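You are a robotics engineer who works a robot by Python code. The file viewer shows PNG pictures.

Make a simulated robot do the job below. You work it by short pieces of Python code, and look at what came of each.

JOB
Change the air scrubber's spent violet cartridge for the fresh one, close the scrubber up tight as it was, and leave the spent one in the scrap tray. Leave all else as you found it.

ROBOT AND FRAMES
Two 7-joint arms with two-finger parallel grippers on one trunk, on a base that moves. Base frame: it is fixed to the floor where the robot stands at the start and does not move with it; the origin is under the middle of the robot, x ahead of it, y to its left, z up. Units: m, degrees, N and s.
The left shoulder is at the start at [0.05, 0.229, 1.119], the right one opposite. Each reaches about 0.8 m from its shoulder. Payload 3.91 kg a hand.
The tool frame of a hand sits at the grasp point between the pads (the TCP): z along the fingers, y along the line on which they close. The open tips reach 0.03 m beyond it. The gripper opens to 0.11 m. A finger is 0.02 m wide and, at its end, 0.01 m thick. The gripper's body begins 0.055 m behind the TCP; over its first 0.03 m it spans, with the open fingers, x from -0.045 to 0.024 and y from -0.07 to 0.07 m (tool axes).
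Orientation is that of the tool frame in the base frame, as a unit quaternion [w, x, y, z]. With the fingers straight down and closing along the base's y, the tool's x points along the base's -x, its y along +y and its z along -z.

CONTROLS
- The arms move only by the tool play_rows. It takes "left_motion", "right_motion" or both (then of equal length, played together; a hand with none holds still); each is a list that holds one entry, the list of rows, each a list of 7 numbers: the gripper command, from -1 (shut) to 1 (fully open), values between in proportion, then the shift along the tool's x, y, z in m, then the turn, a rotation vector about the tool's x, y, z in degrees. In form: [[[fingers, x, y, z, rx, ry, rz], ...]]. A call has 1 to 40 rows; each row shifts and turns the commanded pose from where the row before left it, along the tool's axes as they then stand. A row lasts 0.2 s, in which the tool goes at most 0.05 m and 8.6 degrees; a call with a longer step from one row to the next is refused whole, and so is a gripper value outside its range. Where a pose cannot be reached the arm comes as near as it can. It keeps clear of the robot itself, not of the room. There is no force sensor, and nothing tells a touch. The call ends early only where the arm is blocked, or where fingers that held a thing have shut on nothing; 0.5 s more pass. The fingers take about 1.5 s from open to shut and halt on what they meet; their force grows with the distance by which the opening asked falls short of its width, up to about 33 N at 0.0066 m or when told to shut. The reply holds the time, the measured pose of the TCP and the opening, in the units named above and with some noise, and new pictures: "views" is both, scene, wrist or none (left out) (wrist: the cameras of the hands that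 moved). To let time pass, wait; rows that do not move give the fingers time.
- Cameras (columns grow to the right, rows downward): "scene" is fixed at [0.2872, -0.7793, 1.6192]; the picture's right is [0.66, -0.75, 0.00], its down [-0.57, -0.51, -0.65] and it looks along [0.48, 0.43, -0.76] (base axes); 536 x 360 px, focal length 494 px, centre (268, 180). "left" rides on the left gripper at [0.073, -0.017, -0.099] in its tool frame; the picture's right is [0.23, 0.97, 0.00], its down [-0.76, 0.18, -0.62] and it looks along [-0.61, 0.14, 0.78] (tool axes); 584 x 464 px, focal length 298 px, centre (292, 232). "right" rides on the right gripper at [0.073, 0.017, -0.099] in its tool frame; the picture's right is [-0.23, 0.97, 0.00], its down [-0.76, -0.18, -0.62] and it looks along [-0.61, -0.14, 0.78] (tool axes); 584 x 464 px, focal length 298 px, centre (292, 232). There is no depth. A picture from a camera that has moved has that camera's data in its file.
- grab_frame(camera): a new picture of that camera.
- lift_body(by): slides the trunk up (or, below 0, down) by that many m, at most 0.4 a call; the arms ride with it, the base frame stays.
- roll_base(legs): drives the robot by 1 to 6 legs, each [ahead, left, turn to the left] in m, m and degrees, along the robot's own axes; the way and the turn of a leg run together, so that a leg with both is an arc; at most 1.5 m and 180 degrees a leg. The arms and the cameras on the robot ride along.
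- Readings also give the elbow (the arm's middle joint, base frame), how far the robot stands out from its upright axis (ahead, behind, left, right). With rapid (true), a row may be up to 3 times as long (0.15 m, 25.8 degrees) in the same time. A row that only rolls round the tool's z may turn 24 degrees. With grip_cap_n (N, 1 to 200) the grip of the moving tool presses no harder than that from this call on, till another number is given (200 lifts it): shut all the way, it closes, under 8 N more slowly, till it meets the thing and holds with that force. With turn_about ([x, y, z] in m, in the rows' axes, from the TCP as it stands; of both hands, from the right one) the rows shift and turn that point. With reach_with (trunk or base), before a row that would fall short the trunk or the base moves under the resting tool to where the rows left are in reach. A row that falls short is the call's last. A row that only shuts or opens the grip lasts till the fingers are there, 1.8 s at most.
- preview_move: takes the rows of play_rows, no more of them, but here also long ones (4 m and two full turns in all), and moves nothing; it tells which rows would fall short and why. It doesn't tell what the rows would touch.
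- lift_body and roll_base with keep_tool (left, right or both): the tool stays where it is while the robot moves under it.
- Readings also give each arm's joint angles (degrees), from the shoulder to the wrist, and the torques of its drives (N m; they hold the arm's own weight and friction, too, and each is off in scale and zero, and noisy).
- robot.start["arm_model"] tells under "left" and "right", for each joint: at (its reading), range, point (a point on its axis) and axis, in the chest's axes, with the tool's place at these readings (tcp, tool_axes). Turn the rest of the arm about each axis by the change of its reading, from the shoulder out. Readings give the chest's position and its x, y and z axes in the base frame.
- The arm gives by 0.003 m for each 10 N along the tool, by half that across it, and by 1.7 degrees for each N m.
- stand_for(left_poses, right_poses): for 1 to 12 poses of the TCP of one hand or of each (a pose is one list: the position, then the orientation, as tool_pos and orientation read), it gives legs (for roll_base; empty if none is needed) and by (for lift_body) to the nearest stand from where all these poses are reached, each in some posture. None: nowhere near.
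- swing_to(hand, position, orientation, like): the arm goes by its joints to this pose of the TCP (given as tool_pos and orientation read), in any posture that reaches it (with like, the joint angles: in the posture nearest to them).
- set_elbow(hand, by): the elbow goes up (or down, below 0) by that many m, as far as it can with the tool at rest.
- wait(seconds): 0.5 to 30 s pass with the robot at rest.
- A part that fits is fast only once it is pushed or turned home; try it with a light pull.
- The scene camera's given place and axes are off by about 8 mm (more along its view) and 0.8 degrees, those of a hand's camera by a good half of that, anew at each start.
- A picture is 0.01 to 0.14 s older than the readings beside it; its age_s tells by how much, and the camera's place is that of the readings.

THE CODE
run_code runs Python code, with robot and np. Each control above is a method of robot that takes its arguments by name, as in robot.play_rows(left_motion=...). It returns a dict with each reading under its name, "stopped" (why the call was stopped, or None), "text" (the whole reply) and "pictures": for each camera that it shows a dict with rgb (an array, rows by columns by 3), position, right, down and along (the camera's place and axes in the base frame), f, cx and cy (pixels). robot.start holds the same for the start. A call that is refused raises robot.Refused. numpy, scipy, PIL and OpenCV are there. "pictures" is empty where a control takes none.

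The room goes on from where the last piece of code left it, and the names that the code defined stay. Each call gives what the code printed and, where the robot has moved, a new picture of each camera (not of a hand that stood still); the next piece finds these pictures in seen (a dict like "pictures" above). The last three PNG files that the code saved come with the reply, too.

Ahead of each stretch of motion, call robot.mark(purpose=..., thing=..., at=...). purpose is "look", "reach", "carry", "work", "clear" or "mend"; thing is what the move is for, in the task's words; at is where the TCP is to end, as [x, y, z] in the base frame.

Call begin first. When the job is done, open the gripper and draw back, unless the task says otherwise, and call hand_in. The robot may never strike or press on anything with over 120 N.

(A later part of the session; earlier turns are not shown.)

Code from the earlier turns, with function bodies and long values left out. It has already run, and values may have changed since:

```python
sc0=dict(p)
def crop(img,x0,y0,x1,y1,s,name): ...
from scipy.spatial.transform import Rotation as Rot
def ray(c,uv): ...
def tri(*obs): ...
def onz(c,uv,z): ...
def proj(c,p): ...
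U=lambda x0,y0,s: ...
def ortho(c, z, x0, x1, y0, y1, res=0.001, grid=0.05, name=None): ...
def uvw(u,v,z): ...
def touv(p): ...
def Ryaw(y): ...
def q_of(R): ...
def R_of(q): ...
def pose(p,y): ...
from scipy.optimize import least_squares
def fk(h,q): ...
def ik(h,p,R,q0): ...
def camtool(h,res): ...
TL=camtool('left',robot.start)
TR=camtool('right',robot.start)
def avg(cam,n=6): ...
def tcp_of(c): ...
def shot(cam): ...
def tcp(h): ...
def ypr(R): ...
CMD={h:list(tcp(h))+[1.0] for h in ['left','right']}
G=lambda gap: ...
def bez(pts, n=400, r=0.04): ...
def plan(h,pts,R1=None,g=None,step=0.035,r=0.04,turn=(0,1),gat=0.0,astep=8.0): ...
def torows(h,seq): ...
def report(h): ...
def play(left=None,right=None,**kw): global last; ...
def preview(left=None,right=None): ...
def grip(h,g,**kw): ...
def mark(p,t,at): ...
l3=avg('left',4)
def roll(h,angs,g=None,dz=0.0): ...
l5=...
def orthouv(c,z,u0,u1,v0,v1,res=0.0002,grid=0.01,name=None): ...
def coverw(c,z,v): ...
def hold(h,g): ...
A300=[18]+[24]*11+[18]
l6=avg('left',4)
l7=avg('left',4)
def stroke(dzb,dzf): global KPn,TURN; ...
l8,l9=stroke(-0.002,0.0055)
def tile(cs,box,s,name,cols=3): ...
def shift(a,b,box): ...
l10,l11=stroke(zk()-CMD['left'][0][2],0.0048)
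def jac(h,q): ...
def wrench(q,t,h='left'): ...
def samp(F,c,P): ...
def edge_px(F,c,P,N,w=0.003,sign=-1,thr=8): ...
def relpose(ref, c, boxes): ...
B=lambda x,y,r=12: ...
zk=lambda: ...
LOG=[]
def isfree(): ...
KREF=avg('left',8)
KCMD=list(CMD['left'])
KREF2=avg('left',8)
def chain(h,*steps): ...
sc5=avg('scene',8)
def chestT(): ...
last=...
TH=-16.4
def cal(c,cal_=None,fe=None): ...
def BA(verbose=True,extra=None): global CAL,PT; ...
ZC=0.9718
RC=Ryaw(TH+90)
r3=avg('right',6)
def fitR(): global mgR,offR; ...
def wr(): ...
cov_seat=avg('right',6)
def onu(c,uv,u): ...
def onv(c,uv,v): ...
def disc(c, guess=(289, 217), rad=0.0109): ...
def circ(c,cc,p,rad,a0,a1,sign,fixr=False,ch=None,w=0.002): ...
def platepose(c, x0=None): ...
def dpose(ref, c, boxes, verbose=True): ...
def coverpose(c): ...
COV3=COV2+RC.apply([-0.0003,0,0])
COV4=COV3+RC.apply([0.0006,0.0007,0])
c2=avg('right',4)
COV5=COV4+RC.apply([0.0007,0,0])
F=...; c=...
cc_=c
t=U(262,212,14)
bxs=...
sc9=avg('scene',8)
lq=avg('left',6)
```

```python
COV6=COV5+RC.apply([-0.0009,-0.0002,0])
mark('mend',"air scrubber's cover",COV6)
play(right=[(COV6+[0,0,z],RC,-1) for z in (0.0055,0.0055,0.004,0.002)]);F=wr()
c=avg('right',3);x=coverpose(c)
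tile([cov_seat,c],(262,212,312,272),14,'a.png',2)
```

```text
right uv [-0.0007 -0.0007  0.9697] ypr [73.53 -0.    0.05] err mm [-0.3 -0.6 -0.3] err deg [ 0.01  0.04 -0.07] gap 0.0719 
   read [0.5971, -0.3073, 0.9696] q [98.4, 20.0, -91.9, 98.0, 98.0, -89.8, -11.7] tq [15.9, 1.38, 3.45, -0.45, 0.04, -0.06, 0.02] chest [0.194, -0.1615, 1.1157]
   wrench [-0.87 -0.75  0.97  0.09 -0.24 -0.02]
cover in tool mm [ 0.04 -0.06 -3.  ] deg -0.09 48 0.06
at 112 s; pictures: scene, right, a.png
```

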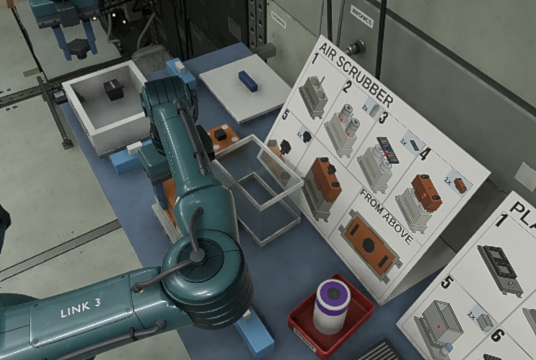

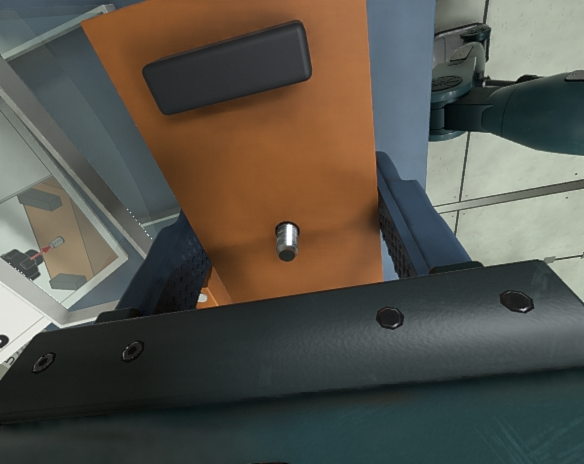

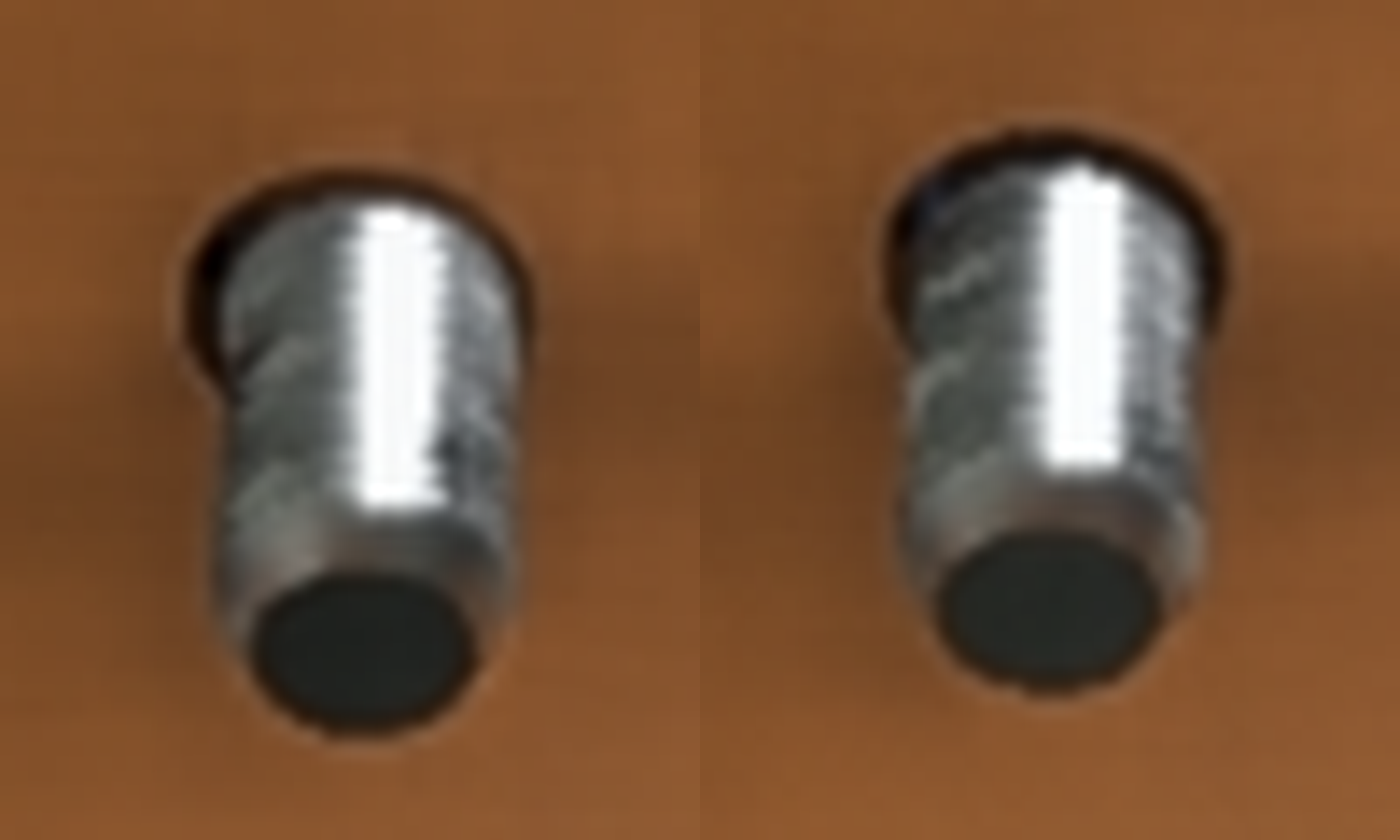

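```python
mark('carry',"air scrubber's cover",COV6)
play(right=[(COV6+[0,0,-0.0005],RC,-1)]);F=wr()
mark('clear',"air scrubber's cover",uvw(-0.075,-0.38,1.09))
grip('right',G(0.092))
r20=avg('right',4);coverpose(r20)
tile([r3,r20],(262,212,312,272),14,'a.png',2)
s=plan('right',[COV6+[0,0,0.075],uvw(-0.075,-0.38,1.09)],step=0.04,r=0.03)
pv=preview(right=s)
if 'every row' in pv['text']:
    play(right=s)
    sc10=avg('scene',8)
    tile([sc5,sc10],(135,140,245,290),7,'b.png',2)
    print(shift(sc0,sc10,B(168,160,13)),shift(sc0,sc10,B(198,205,14)))
```

```text
right uv [-0.0008 -0.0007  0.9691] ypr [73.53  0.07  0.03] err mm [-0.3 -0.5  1.6] err deg [-0.06  0.05 -0.07] gap 0.0719 
   read [0.5965, -0.3082, 0.9704] q [98.4, 20.0, -92.0, 98.0, 97.9, -89.8, -11.7] tq [14.84, 1.07, 2.83, -0.79, 0.13, -0.14, -0.04] chest [0.1939, -0.1615, 1.1158]
   wrench [ 1.3   0.91 -0.81 -0.28  0.28  0.04]
right uv [0.0001 0.     0.968 ] ypr [73.64  0.04 -0.01] err mm [ 0.8 -0.1  0.5] err deg [-0.04 -0.    0.04] gap 0.0918 
   read [0.5969, -0.3064, 0.9673] q [98.3, 19.9, -92.0, 97.9, 97.8, -89.7, -11.8] tq [15.42, 1.64, 3.13, -0.5, 0.12, -0.02, 0.0] chest [0.1939, -0.1615, 1.1157]
cover in tool mm [ 0.1  -0.08 -4.05] deg -0.09 48 0.05
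13 rows: every row is in reach
right uv [-0.0751 -0.3805  1.0898] ypr [73.63 -0.11 -0.01] err mm [-0.2 -0.4 -0.2] err deg [ 0.11 -0.04  0.03] gap 0.0918 
   read [0.4177, -0.651, 1.0897] q [118.8, 80.6, -89.9, 109.0, 104.7, -115.1, -58.0] tq [7.34, -3.0, 2.59, -0.68, 0.0, 0.01, 0.02] chest [0.1931, -0.1623, 1.1134]
[-0.16 -0.23] [0.19 0.15]
at 116 s; pictures: scene, right, a.png, b.png
```

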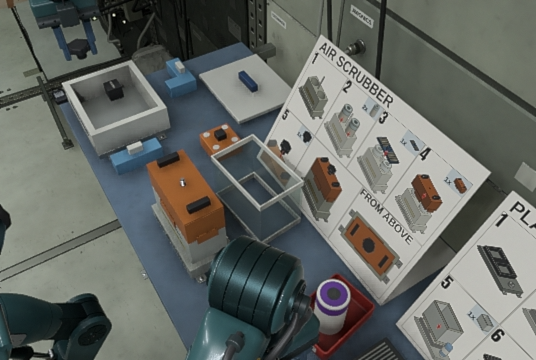

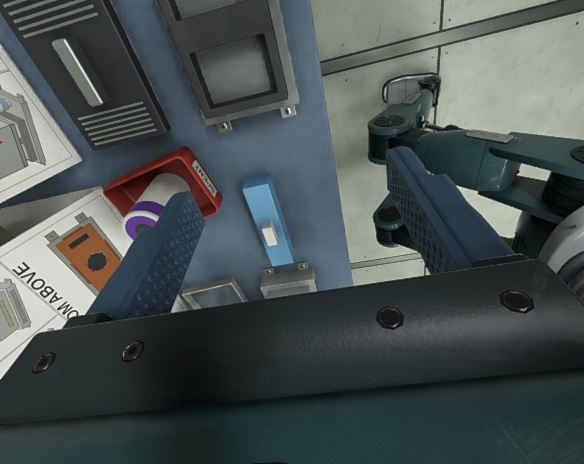

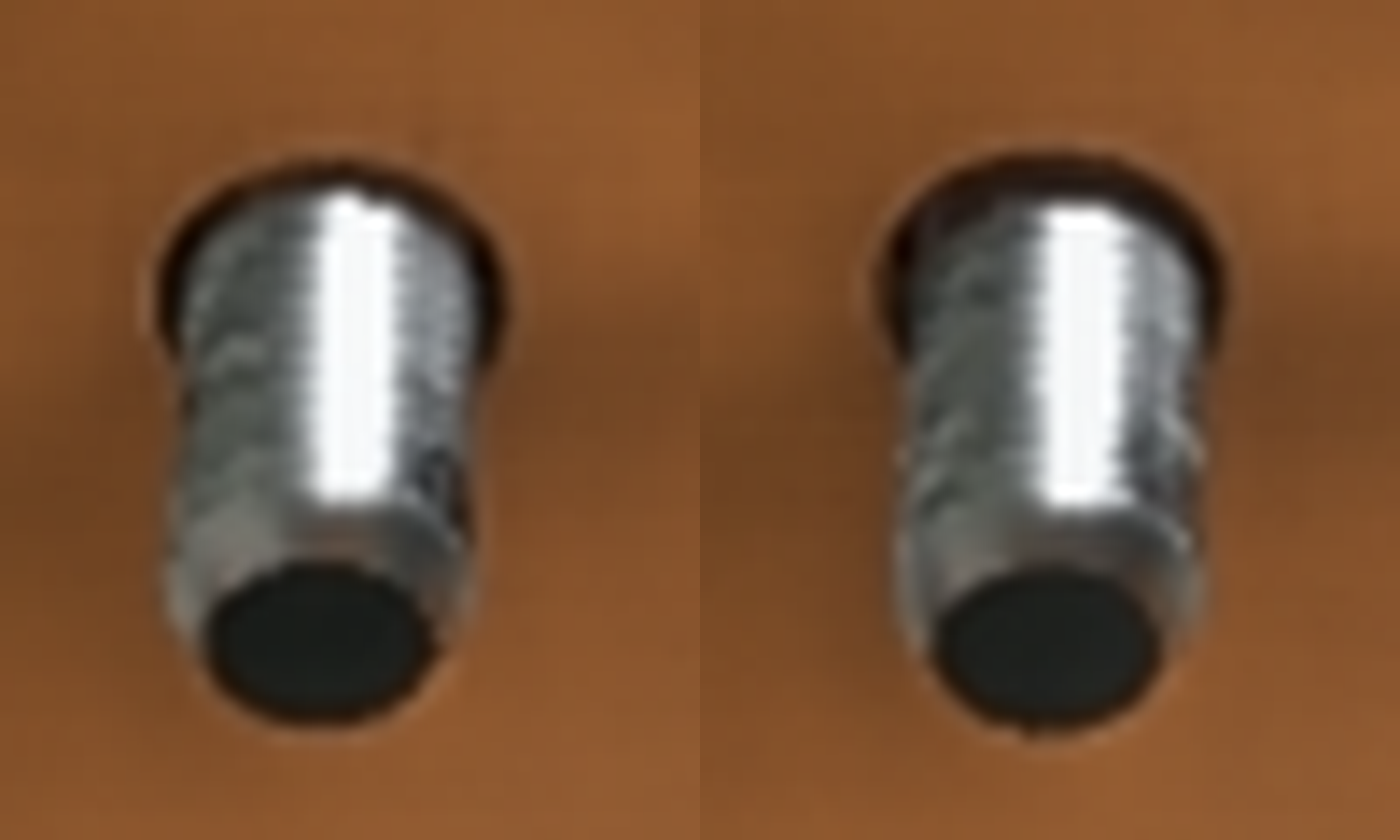

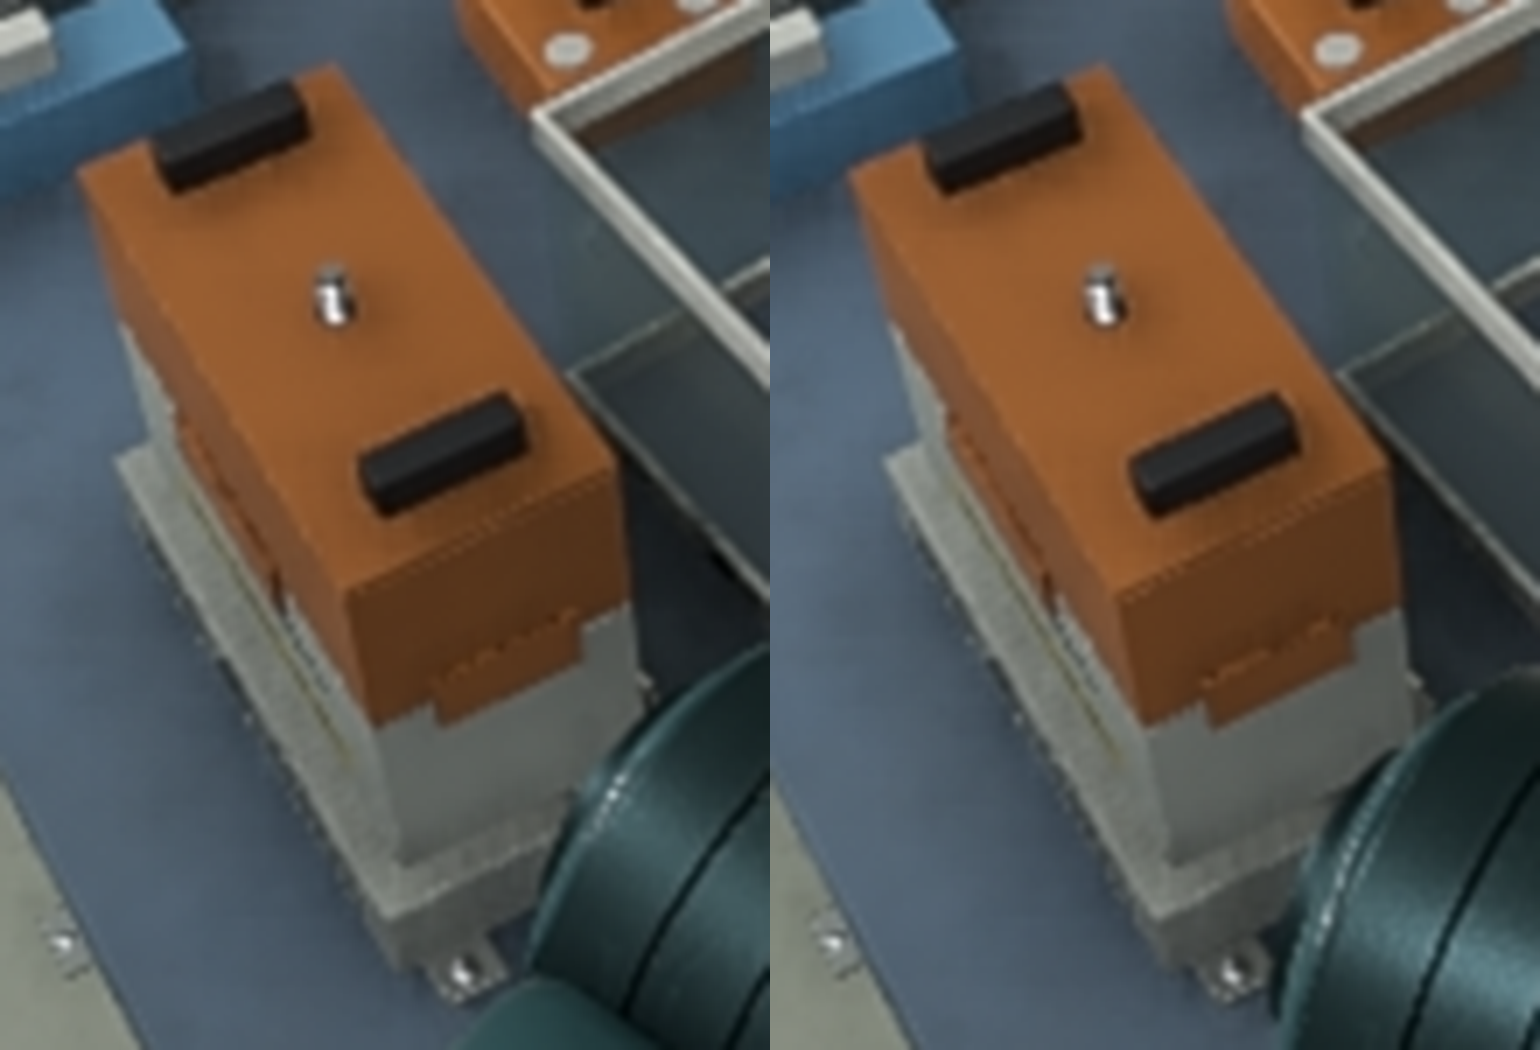

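```python
report('left')
pl=(tcp('left')[0]+np.array(last['left_tool_pos']))/2
print(pl-CMD['left'][0])
KP=np.array([KCMD[0][0]-0.0008,KCMD[0][1]-0.0003,1.028])
s=plan('left',[KP+[0,0,0.04],KP],step=0.04,r=0.025)
pv=preview(left=s)
if np.linalg.norm(pl-CMD['left'][0])<0.0025 and 'every row' in pv['text']:
    mark('carry',"air scrubber's star knob",KP+[0,0,-0.016])
    play(left=s);print(wrench(last['left_joint angles'],last['left_joint torques']))
    l20=avg('left',8)
    print('knob in hand',shift(KREF2,l20,B(303,150,12)),shift(KREF,KREF2,B(303,150,12)))
    bxk=[(B(258,38),0.983),(B(350,48),0.983),(B(305,26,25),0.983),(B(280,254,13),0.978),(B(455,41),0.943),(B(396,23,10),0.825),(B(370,188,9),0.825),(B(453,189,10),0.825),(B(505,195,35),0.87),(B(545,250,14),0.93)]
    d=dpose(KREF2,l20,bxk)
    d0=dpose(KREF2,KREF,bxk)
```

```text
left uv [-0.0438  0.3583  1.0686] ypr [-114.21   -0.13    0.21] err mm [-2.  -1.2 -1.4] err deg [-0.2  -0.14 -0.21] gap 0.0393 
   read [0.6568, 0.0501, 1.069] q [139.2, 67.4, -121.1, 110.7, -68.4, 97.8, 121.8] tq [10.48, -7.42, 6.35, -2.05, 0.15, 0.01, 0.06] chest [0.1931, -0.1623, 1.1134]
[-0.0017 -0.0008 -0.0012]
11 rows: every row is in reach
left uv [0.0007 0.0012 1.0274] ypr [-114.32   -0.13    0.32] err mm [-0.1  0.7 -0.6] err deg [-0.25 -0.24 -0.32] gap 0.0393 
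   read [0.5983, -0.3068, 1.0286] q [122.6, 6.8, -111.3, 87.9, -56.2, 76.7, 152.8] tq [14.17, 1.96, 5.62, -2.78, 0.06, -0.13, 0.08] chest [0.1931, -0.1623, 1.1133]
[-1.33  1.28 -0.52 -0.25 -0.36 -0.01]
knob in hand [0.12 0.05] [-0.06  0.25]
[258.  38.] 0.983 [ 3.2  -3.65] | [350.  48.] 0.983 [-0.64 -4.71] | [305.  26.] 0.983 [ 2.22 -3.21] | [280. 254.] 0.978 [-9.62 -7.07] | [455.  41.] 0.943 [-2.9  -3.66] | [396.  23.] 0.825 [-1.41 -1.72] | [370. 188.] 0.825 [-0.24 -3.6 ] | [453. 189.] 0.825 [-1.16 -3.72] | [505. 195.] 0.87 [-3.49 -3.5 ] | [545. 250.] 0.93 [-2.23 -5.43] | 
 hand moved (tool mm) [-0.86 -0.7  -6.13] [-0.02 -0.    0.06] 0.79
[258.  38.] 0.983 [1.35 0.56] | [350.  48.] 0.983 [6.7  1.59] | [305.  26.] 0.983 [ 0.58 -0.62] | [280. 254.] 0.978 [-7.45  3.89] | [455.  41.] 0.943 [9.62 1.01] | [370. 188.] 0.825 [2.52 3.12] | [453. 189.] 0.825 [-4.13 53.5 ] | [505. 195.] 0.87 [11.81 -0.38] | 
 hand moved (tool mm) [-0.72 -0.54  7.04] [ 0.28 -0.18 -0.25] 4.53
at 119 s; pictures: scene, left
```

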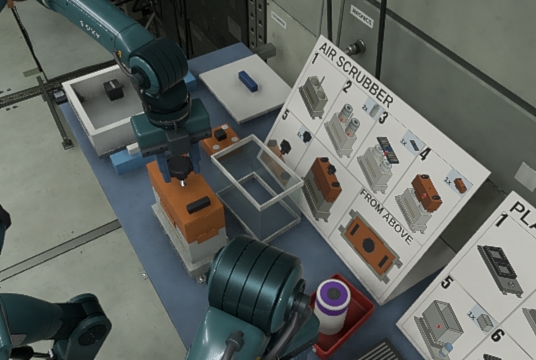

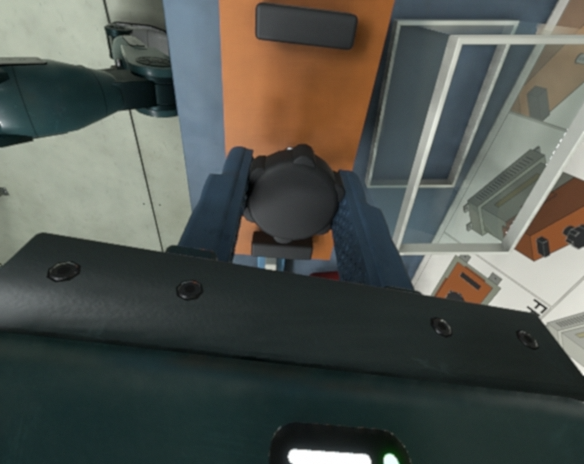

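```python
def coverL(c):
    T=cal(TL);F=c['rgb'].astype(float);F=F[...,0]-F[...,2]
    t,R=tcp_of(c);Rz=Rot.from_euler('z',TH,degrees=True);Rn=R.inv()*Rz
    P=[];N=[]
    for v in np.r_[np.linspace(0.024,0.066,12)]:
        for sg in (1,-1): P.append([sg*0.036,v,0]);N.append([sg,0,0])
    for u in np.linspace(-0.014,0.014,8):
        P.append([u,0.0545,0.0105]);N.append([0,1,0]);P.append([u,0.066,0.001]);N.append([0,-1,0])
    for u in (-0.015,-0.012,0.012,0.015): P.append([u,-0.0545,0.001]);N.append([0,-1,0])
    P=np.array(P);N=np.array(N,float);x=np.r_[R.inv().apply(uvw(0,0,ZC)-t),0]
    Rm=lambda x:Rn*Rot.from_rotvec([0,0,x[3]])
    for it in range(3):
        E,ok=edge_px(F,T,Rm(x).apply(P)+x[:3],Rm(x).apply(N),0.004 if it==0 else 0.003,sign=-1,thr=10)
        D=np.array([ray(T,e)[1] for e in E[ok]])
        def f(x):
            Ri=Rm(x).inv();o=Ri.apply(T['position']-x[:3]);d=Ri.apply(D);Q=o+d*((P[ok][:,2:3]-o[2])/d[:,2:3]);return ((Q-P[ok])*N[ok]).sum(1)*1000
        s=least_squares(f,x,x_scale=0.001,loss='soft_l1',f_scale=0.5);x=s.x
    print('cover in left tool',(x[:3]*1000).round(2),np.degrees(x[3]).round(2),ok.sum(),np.abs(s.fun).mean().round(2));return x
for c in (l5,l7,l9,l11,KREF,KREF2,l20): coverL(c)
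crop(l20['rgb'],255,130,330,180,16,'a.png')
```

```text
cover in left tool [ 0.78  0.16 36.29] 0.32 43 0.16
cover in left tool [-0.04  0.2  38.26] 0.25 44 0.17
cover in left tool [-0.13 -0.02 39.55] -0.02 44 0.17
cover in left tool [ 0.13  0.14 38.69] 0.11 44 0.16
cover in left tool [-0.7  -0.16 42.26] 0.0 44 0.17
cover in left tool [-1.7  -1.27 49.3 ] -0.12 44 0.18
cover in left tool [-0.85 -0.52 55.44] -0.07 40 0.14
at 119 s; pictures: a.png
```

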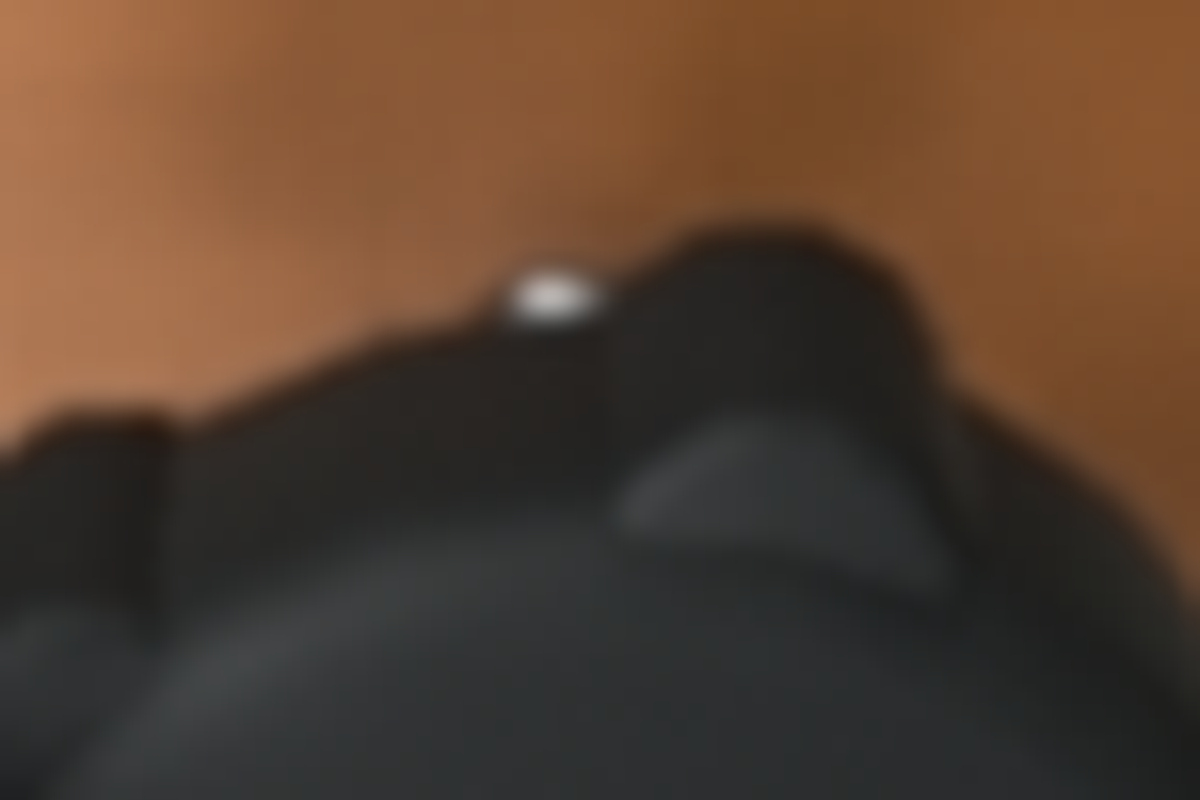

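```python
def wl():
    F=wrench(last['left_joint angles'],last['left_joint torques']);print('   wrench',F);return F
RK=CMD['left'][1]
KP2=KP+RK.apply([-0.00015,-0.00055,0])
zz=lambda z:np.array([KP2[0],KP2[1],z])
play(left=[(zz(z),RK,-1) for z in (1.0265,1.024,1.021,1.0185,1.017)]);F=wl()
l21=avg('left',6);x=coverL(l21)
if F[2]>-3.5:
    play(left=[(zz(z),RK,-1) for z in (1.0145,1.012,1.010,1.009)]);F=wl()
    l22=avg('left',6);x=coverL(l22);print('knob in hand',shift(KREF,l22,B(303,150,12)))
```

```text
left uv [0.     0.0007 1.0156] ypr [-114.22   -0.13    0.18] err mm [-0.3  0.3 -1.4] err deg [-0.19 -0.11 -0.22] gap 0.0393 
   read [0.5967, -0.3066, 1.0168] q [121.8, 6.7, -112.0, 88.8, -57.1, 75.3, 153.5] tq [14.48, 1.11, 5.71, -2.86, 0.09, -0.1, 0.08] chest [0.1931, -0.1623, 1.1133]
   wrench [-0.2  -1.38 -0.12  0.29 -0.12 -0.  ]
cover in left tool [-0.37  0.25 43.76] 0.03 44 0.16
left uv [-0.0004  0.0004  1.0138] ypr [-114.21   -0.05    0.2 ] err mm [-0.8  0.2  4.8] err deg [-0.13 -0.16 -0.21] gap 0.0393 
   read [0.5965, -0.3059, 1.012] q [121.3, 6.6, -112.3, 88.8, -57.4, 74.9, 153.5] tq [11.83, 0.15, 3.99, -1.66, -0.06, -0.35, 0.14] chest [0.1928, -0.1622, 1.1135]
   wrench [-0.76 -1.29 -7.84  0.08 -0.47  0.05]
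cover in left tool [-0.52  0.13 39.46] 0.09 44 0.16
knob in hand [ 0.23 -0.28]
at 121 s; pictures: scene, left
```

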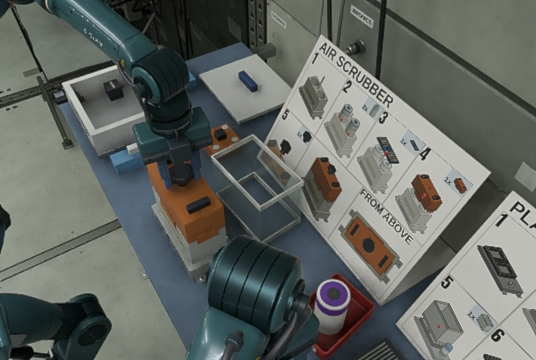

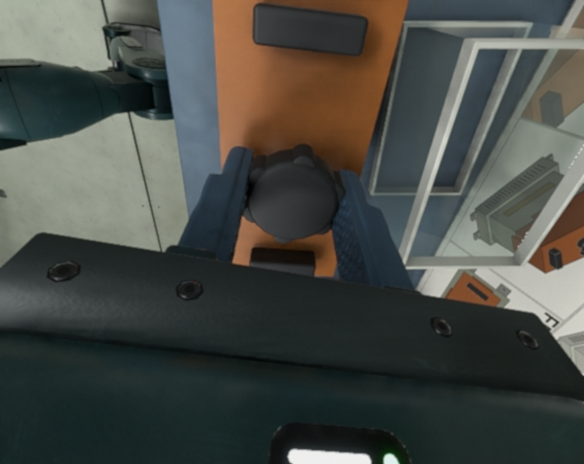

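```python
NA=[-a for a in A300]
s=roll('left',NA)
zs=[1.0093]*10+[1.0105,1.012,1.0138]
s=[(zz(z),R,g) for (p,R,g),z in zip(s,zs)]
mark('work',"air scrubber's star knob",zz(1.0105))
try:
    play(left=s);F=wl();BACK=300
    l23=avg('left',6)
except robot.Refused as e: print(e)
```

```text
left uv [ 0.0002 -0.0007  1.011 ] ypr [-53.91   0.01   0.08] err mm [-0.5 -1.  -2.8] err deg [ 0.05 -0.06  0.09] gap 0.0393 
   read [0.5974, -0.3056, 1.0119] q [100.0, 10.0, -86.5, 88.8, -80.3, 95.4, -138.3] tq [18.23, 0.22, 9.27, -1.3, -0.07, -0.03, 0.01] chest [0.1932, -0.163, 1.1154]
   wrench [ 1.18 -1.1   8.05  0.31  0.   -0.08]
at 124 s; pictures: scene, left
```

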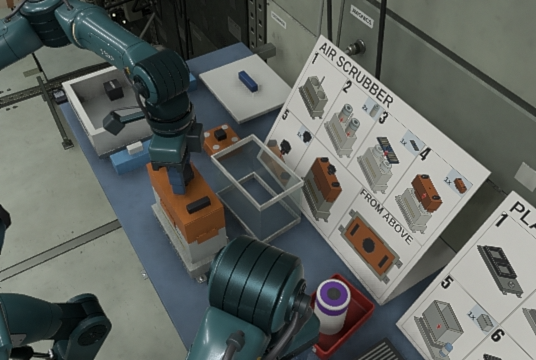

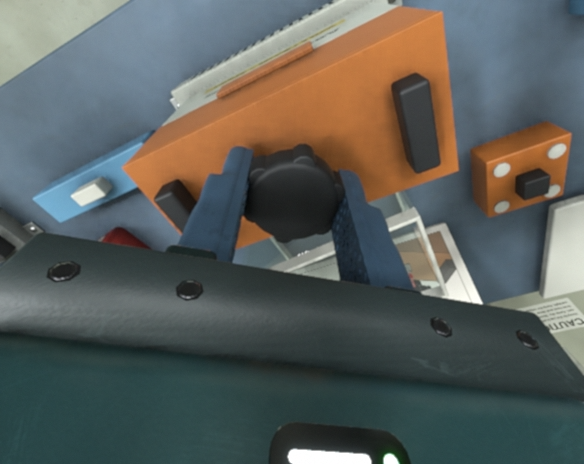

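```python
zb=lambda: 1.0075+(1492-BACK)*0.00105/360
LOGB=[]
def regrip():
    mark('reach',"air scrubber's star knob",zz(zb()))
    play(left=hold('left',G(0.058))+roll('left',A300,g=G(0.058),dz=zb()-CMD['left'][0][2]))
    return avg('left',5)
def screw(angs,close=True):
    global BACK
    mark('work',"air scrubber's star knob",CMD['left'][0]-[0,0,sum(angs)*0.00105/360])
    play(left=(hold('left',-1) if close else [])+roll('left',[-a for a in angs],g=-1,dz=-sum(angs)*0.00105/360));BACK+=sum(angs);print('BACK',BACK);wl()
    return avg('left',5)
for i in range(2):
    a=regrip();b=screw(A300);LOGB.append((a,b))
    if last['stopped'] or abs(last['left_joint torques'][6])>0.25 or last['left_finger_gap']>0.04: break
bx6=[(B(447,14),0.9706),(B(462,173),0.9706),(B(127,164),0.9706),(B(413,82,22),0.98),(B(428,165,20),0.982),(B(504,170),0.855),(B(557,153),0.855),(B(92,192,22),0.865),(B(38,205,18),0.85),(B(176,103),0.83)]
def kheight(c):
    cc,s=relpose(l6,c,bx6);out=[]
    for b in [B(305,146),B(286,238),B(322,229,9),B(263,158,9)]:
        try: d=shift(l6,c,b)
        except Exception: continue
        m=np.array([(b[0]+b[2])/2,(b[1]+b[3])/2]);p0=onz(cal(l6),m,0.998);p1=onz(cc,m+d,0.998)
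        e=(p0-cc['position']);hdir=e[:2]/np.linalg.norm(e[:2]);out.append((p1-p0)[:2]@hdir*abs(e[2])/np.linalg.norm(e[:2])*1000)
    print('knob height over l6',np.round(out,2),(s.x[:3]*1000).round(2),np.abs(s.fun).mean().round(2))
for c in [LOG[0][0],l23]+[b for a,b in LOGB]: kheight(c)
```

```text
left uv [ 0.0004 -0.0012  1.0109] ypr [-113.96    0.08   -0.01] err mm [-0.5 -1.6 -0.1] err deg [ 0.08 -0.03  0.04] gap 0.0583 
   read [0.5967, -0.3074, 1.0118] q [120.6, 6.7, -111.7, 88.9, -58.2, 75.3, 154.3] tq [14.49, 1.09, 5.74, -3.43, 0.09, 0.05, 0.0] chest [0.1929, -0.1628, 1.1154]
left uv [-0.0001  0.0001  1.0104] ypr [-54.07   0.05   0.07] err mm [-0.6 -0.2  0.3] err deg [ 0.08 -0.03 -0.07] gap 0.039 
   read [0.5972, -0.3069, 1.0099] q [99.5, 10.0, -85.9, 88.8, -80.8, 95.9, -138.4] tq [15.0, -0.59, 6.61, -0.41, 0.5, 0.4, 0.01] chest [0.1931, -0.1617, 1.114]
BACK 600
   wrench [-0.44 -1.07  0.67  0.62  0.33 -0.08]
left uv [-0.0001  0.0007  1.0106] ypr [-113.69    0.08    0.25] err mm [-0.5  0.4  0.5] err deg [-0.03 -0.26  0.31] gap 0.0582 
   read [0.5967, -0.3065, 1.0094] q [120.6, 6.7, -111.7, 88.9, -58.3, 75.2, 154.5] tq [14.91, 1.77, 5.44, -2.71, 0.21, -0.12, 0.1] chest [0.1929, -0.1614, 1.1142]
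left uv [-0.     -0.0001  1.0089] ypr [-54.14  -0.1    0.18] err mm [-0.5 -0.3 -0.4] err deg [ 0.03 -0.2  -0.14] gap 0.0393 
   read [0.5965, -0.3055, 1.0077] q [99.0, 10.0, -85.8, 89.0, -81.4, 96.0, -138.2] tq [14.99, -0.29, 6.95, -0.72, 0.07, 0.02, -0.02] chest [0.1939, -0.1628, 1.1149]
BACK 900
   wrench [ 0.89 -1.04  0.3   0.31  0.1  -0.11]
knob height over l6 [2.88 3.04 3.19 2.67] [0.39 0.13 1.7 ] 0.09
knob height over l6 [2.68 2.86 3.05 1.67] [0.64 0.68 1.76] 0.3
knob height over l6 [1.39 1.72 1.82 0.61] [0.83 0.58 0.7 ] 0.27
knob height over l6 [ 0.44  0.74  0.94 -0.38] [ 0.42  1.02 -0.76] 0.31
at 139 s; pictures: scene
```

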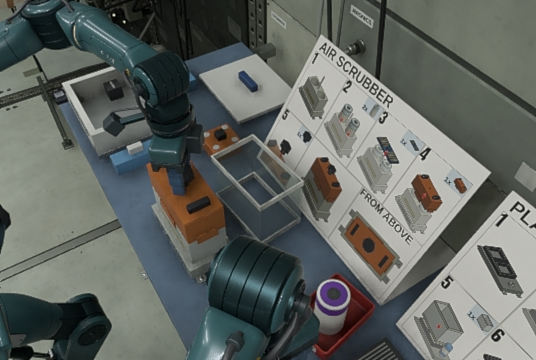

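```python
a=regrip();b=screw(A300);LOGB.append((a,b));kheight(b)
if not last['stopped'] and abs(last['left_joint torques'][6])<0.25:
    l24=regrip()
    sc11=avg('scene',8)
    tile([sc0,sc11],(160,155,205,205),14,'b.png',2)
    coverL(l24);coverL(l5)
    for bb in [B(304,146),B(285,236,9),B(263,156,9)]: print(shift(l5,l24,bb))
```

```text
left uv [0.0001 0.0004 1.0077] ypr [-113.76    0.04    0.09] err mm [-0.3  0.1 -1.5] err deg [-0.   -0.1   0.24] gap 0.0582 
   read [0.5964, -0.3053, 1.0074] q [120.0, 6.9, -111.3, 89.2, -59.1, 75.4, 155.0] tq [14.94, 0.79, 5.99, -3.1, 0.19, 0.06, 0.02] chest [0.194, -0.1627, 1.1151]
left uv [ 0.0002 -0.      1.0071] ypr [-54.36   0.04   0.2 ] err mm [-0.3 -0.4 -1.2] err deg [ 0.15 -0.14 -0.36] gap 0.0393 
   read [0.5964, -0.3064, 1.0068] q [98.8, 10.0, -85.7, 88.9, -81.5, 96.1, -138.5] tq [13.88, -0.65, 6.03, -0.4, 0.13, 0.15, -0.01] chest [0.1922, -0.1613, 1.1155]
BACK 1200
   wrench [ 0.33 -1.25 -2.42  0.46  0.07 -0.1 ]
knob height over l6 [-0.46 -0.33 -0.03 -1.51] [ 0.66  1.05 -1.65] 0.32
left uv [-0.001   0.0002  1.0075] ypr [-113.83    0.17    0.24] err mm [-1.4  0.2 -0.9] err deg [ 0.06 -0.28  0.17] gap 0.0581 
   read [0.5961, -0.3049, 1.0058] q [119.0, 7.2, -110.3, 89.3, -60.4, 76.1, 155.4] tq [14.97, 0.7, 5.87, -3.09, 0.19, 0.03, 0.01] chest [0.1927, -0.1621, 1.115]
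cover in left tool [-1.09  0.24 34.33] 0.28 44 0.18
cover in left tool [ 0.78  0.16 36.29] 0.32 43 0.16
[-0.16  4.63]
[-0.42  4.05]
[-1.09  5.25]
at 150 s; pictures: scene, left, b.png
```

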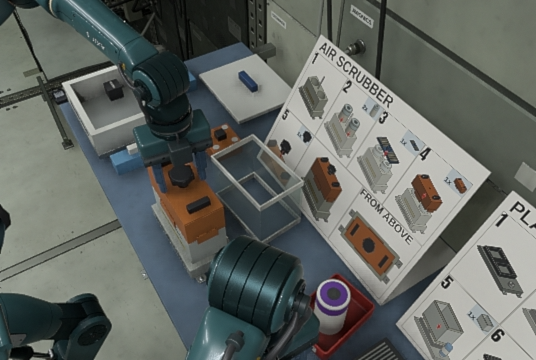

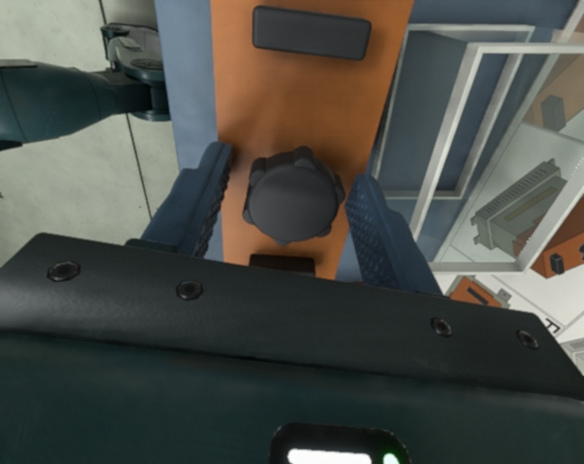

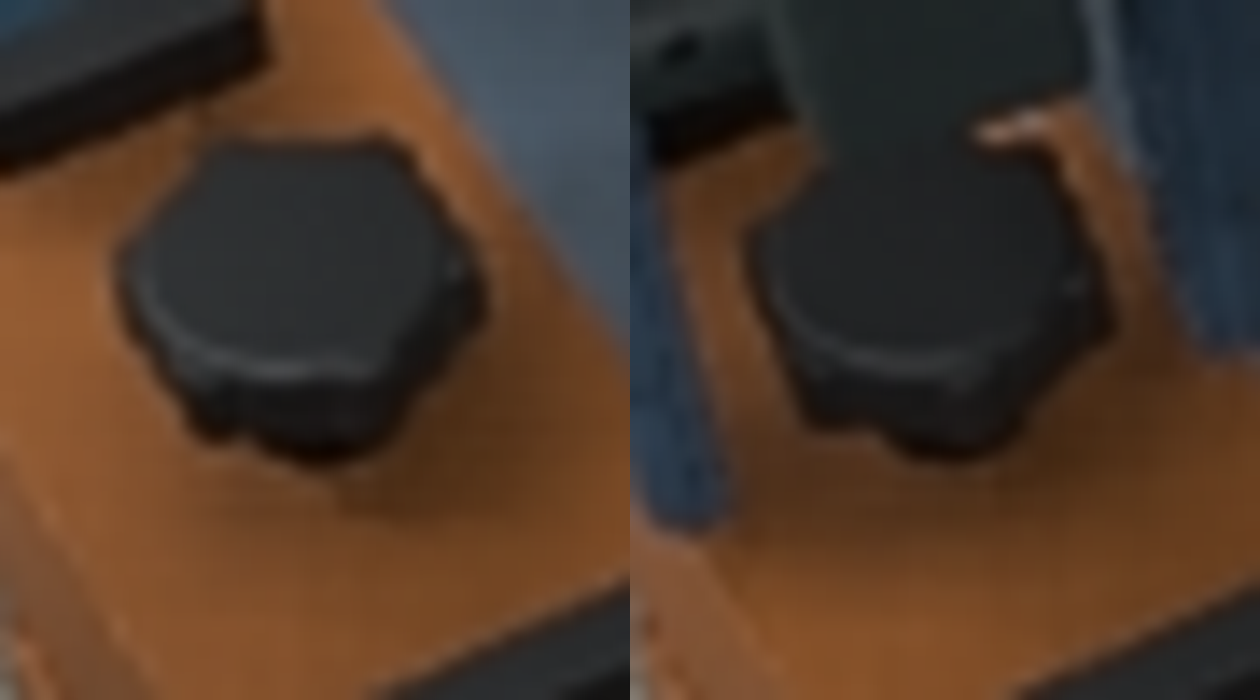

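```python
p=CMD['left'][0]+CMD['left'][1].apply([-0.0005,0,-0.0005])
play(left=[(p,CMD['left'][1],-1)]*2)
b=screw([14]+[24]*7+[14],close=False)
tq=lambda: 0.02-last['left_joint torques'][6]
while tq()<0.12 and last['left_finger_gap']<0.0398 and BACK<1490 and not last['stopped']:
    b=screw([12,12],close=False)
print(BACK,tq())
```

```text
left uv [0.0001 0.0001 1.0076] ypr [-113.81    0.19    0.33] err mm [-0.2  0.3 -1.3] err deg [ 0.04 -0.38  0.19] gap 0.0392 
   read [0.5959, -0.307, 1.0082] q [119.0, 7.0, -110.3, 89.1, -60.4, 76.2, 155.5] tq [14.87, 0.91, 5.7, -2.71, 0.07, -0.04, 0.16] chest [0.1927, -0.1621, 1.115]
left uv [-0.0001 -0.0004  1.0068] ypr [49.91  0.12  0.28] err mm [-0.5 -0.2 -1.4] err deg [ 0.09  0.29 -0.09] gap 0.0392 
   read [0.5971, -0.3063, 1.0064] q [103.0, 10.2, -91.0, 88.9, -77.0, 91.6, -35.2] tq [15.39, -1.81, 7.75, -1.23, -0.05, -0.99, 0.01] chest [0.1935, -0.1619, 1.1159]
BACK 1396
   wrench [ 1.93 -7.05  0.38  0.49 -0.02 -0.08]
left uv [-0.0004  0.0006  1.0061] ypr [26.1   0.15  0.09] err mm [-0.6  0.9 -2.1] err deg [0.01 0.17 0.1 ] gap 0.0392 
   read [0.5972, -0.3065, 1.0063] q [102.9, 10.2, -90.7, 88.9, -77.2, 91.9, -58.9] tq [14.89, -1.75, 7.63, -0.57, 0.27, -0.67, -0.02] chest [0.1937, -0.1621, 1.1156]
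BACK 1420
   wrench [-0.52 -5.03  0.08  0.35 -0.1  -0.11]
left uv [0.0007 0.0005 1.0066] ypr [2.27 0.13 0.11] err mm [ 0.5  0.4 -1.6] err deg [0.11 0.13 0.27] gap 0.0392 
   read [0.5973, -0.3068, 1.0062] q [101.6, 10.2, -89.1, 88.8, -78.6, 93.2, -82.6] tq [16.25, -1.25, 7.81, -0.77, 0.23, -0.29, -0.06] chest [0.1937, -0.1623, 1.1155]
BACK 1444
   wrench [ 0.32 -4.05  2.77  0.56  0.08 -0.15]
left uv [ 0.0004 -0.0001  1.0062] ypr [-21.18  -0.16   0.02] err mm [ 0.  -0.  -1.9] err deg [-0.04 -0.15  0.82] gap 0.0392 
   read [0.5971, -0.307, 1.0075] q [100.4, 10.1, -87.7, 89.0, -80.0, 94.2, -105.6] tq [14.99, -2.03, 7.2, 0.25, 0.9, 0.07, -0.54] chest [0.1937, -0.1622, 1.1156]
BACK 1468
   wrench [-0.92 -3.5   1.26  0.7   0.54 -0.63]
1468 0.56
at 155 s; pictures: scene, left
```

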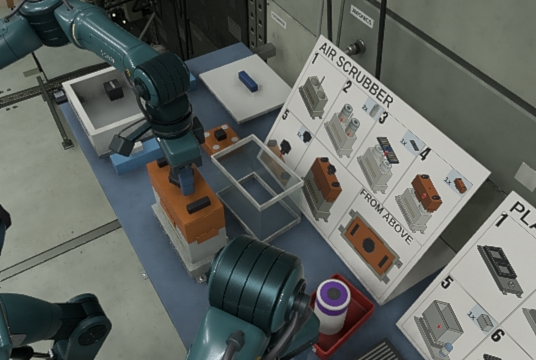

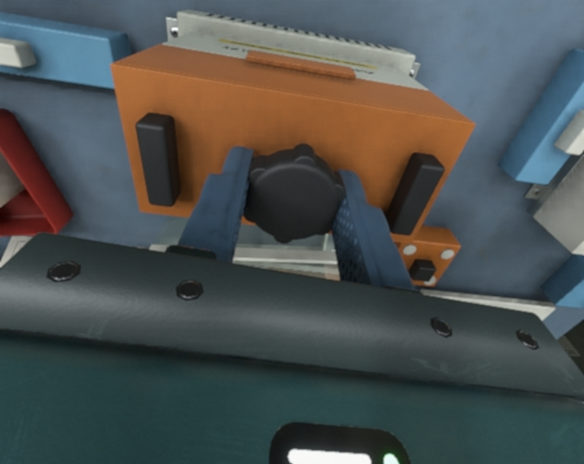

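```python
def kang(c):
    T=cal(TL);F=c['rgb'].astype(float).max(2)
    a=np.radians(np.arange(-25,25.1,0.5))
    out=[]
    for a0,z in [(180,0.0085)]:
        aa=a+np.radians(a0);N=np.stack([np.cos(aa),np.sin(aa),0*aa],1);rr=np.linspace(0.016,0.026,101)
        v=samp(F,T,np.array([0,0,z])+rr[None,:,None]*N[:,None]);R=[]
        for k in range(len(aa)):
            lo=np.median(v[k,:10]);R.append(rr[np.argmax(v[k]>lo+25)])
        R=np.array(R);w=np.clip(R-(np.min(R)+np.max(R))/2,0,None);out.append(np.degrees((a*w).sum()/w.sum()))
    return np.round(out,1)
b0=b;print(kang(l3),kang(b0))
b=screw([3,3],close=False);print(kang(b),shift(b0,b,B(303,152,10)))
tile([l3,b0,b],(230,125,360,255),4,'a.png')
```

```text
[-0.2] [-1.8]
left uv [-0.0008 -0.0002  1.0063] ypr [-26.89  -0.14  -0.05] err mm [-1.2  0.2 -1.8] err deg [-0.11 -0.1   1.11] gap 0.0392 
   read [0.5969, -0.307, 1.0076] q [100.2, 10.2, -87.4, 89.2, -80.3, 94.4, -111.1] tq [15.5, -1.39, 7.99, 0.5, 0.82, 0.0, -0.7] chest [0.1938, -0.1623, 1.1155]
BACK 1474
   wrench [-2.21 -0.71  2.71  0.11  0.2  -0.79]
[-1.9] [-0.39  0.22]
at 156 s; pictures: scene, left, a.png
```

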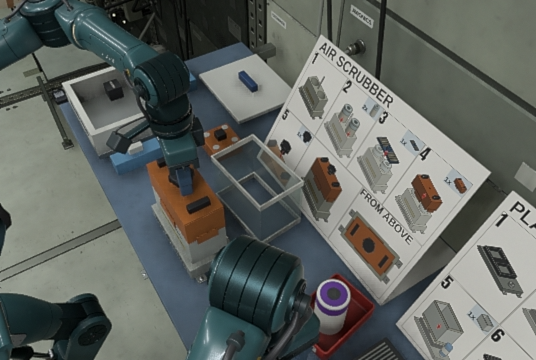

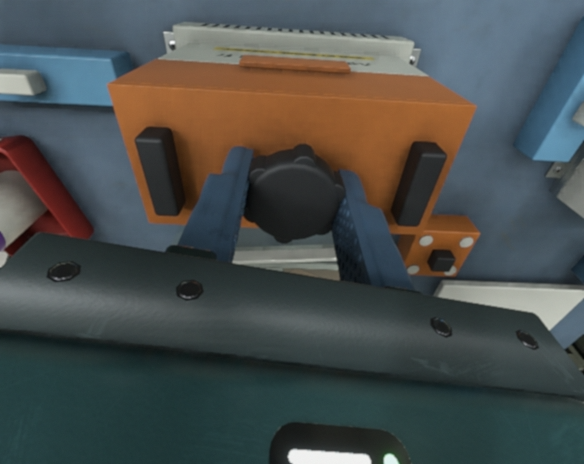

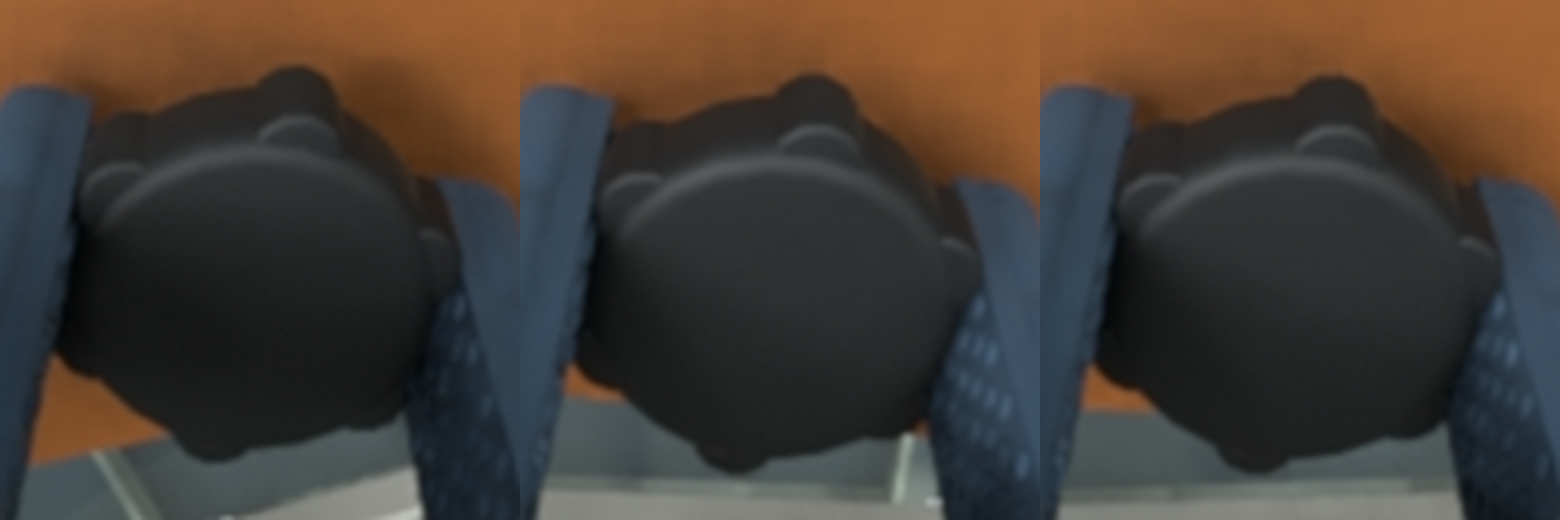

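```python
b=screw([3,4,3],close=False);k=kang(b);print(k,tq())
if last['left_finger_gap']<0.0398 and abs(k[0])<5 and tq()<1.3:
    b=screw([3,4,3],close=False);k=kang(b);print(k,tq())
tile([l3,b0,b],(230,125,360,255),4,'a.png')
ortho(cal(b),1.0003,0.55,0.65,-0.36,-0.26,0.0001,0.01,'b.png');
```

```text
left uv [-0.0003 -0.0003  1.0079] ypr [-36.29  -0.23  -0.12] err mm [-0.6 -0.  -0.2] err deg [-0.24 -0.11  1.71] gap 0.0396 
   read [0.5967, -0.307, 1.0076] q [99.7, 10.1, -86.8, 89.1, -80.6, 94.8, -120.4] tq [15.2, -2.1, 7.71, 0.36, 0.3, -0.51, -0.98] chest [0.1935, -0.162, 1.1156]
BACK 1484
   wrench [ 0.35 -3.35  0.71  0.21  0.04 -1.07]
[-2.4] 1.0
left uv [ 0.0004 -0.0003  1.0076] ypr [-46.41  -0.13  -0.1 ] err mm [-0.1 -0.3 -0.4] err deg [-0.16 -0.02  1.59] gap 0.0405 
   read [0.5968, -0.3072, 1.0078] q [99.3, 10.1, -86.3, 89.0, -81.1, 95.3, -130.6] tq [15.12, -2.66, 7.72, 0.48, 0.32, -0.47, -0.94] chest [0.1936, -0.162, 1.1156]
BACK 1494
   wrench [ 0.36 -4.79  0.82  0.51  0.07 -1.03]
[-6.3] 0.96
at 158 s; pictures: scene, left, a.png, b.png
```

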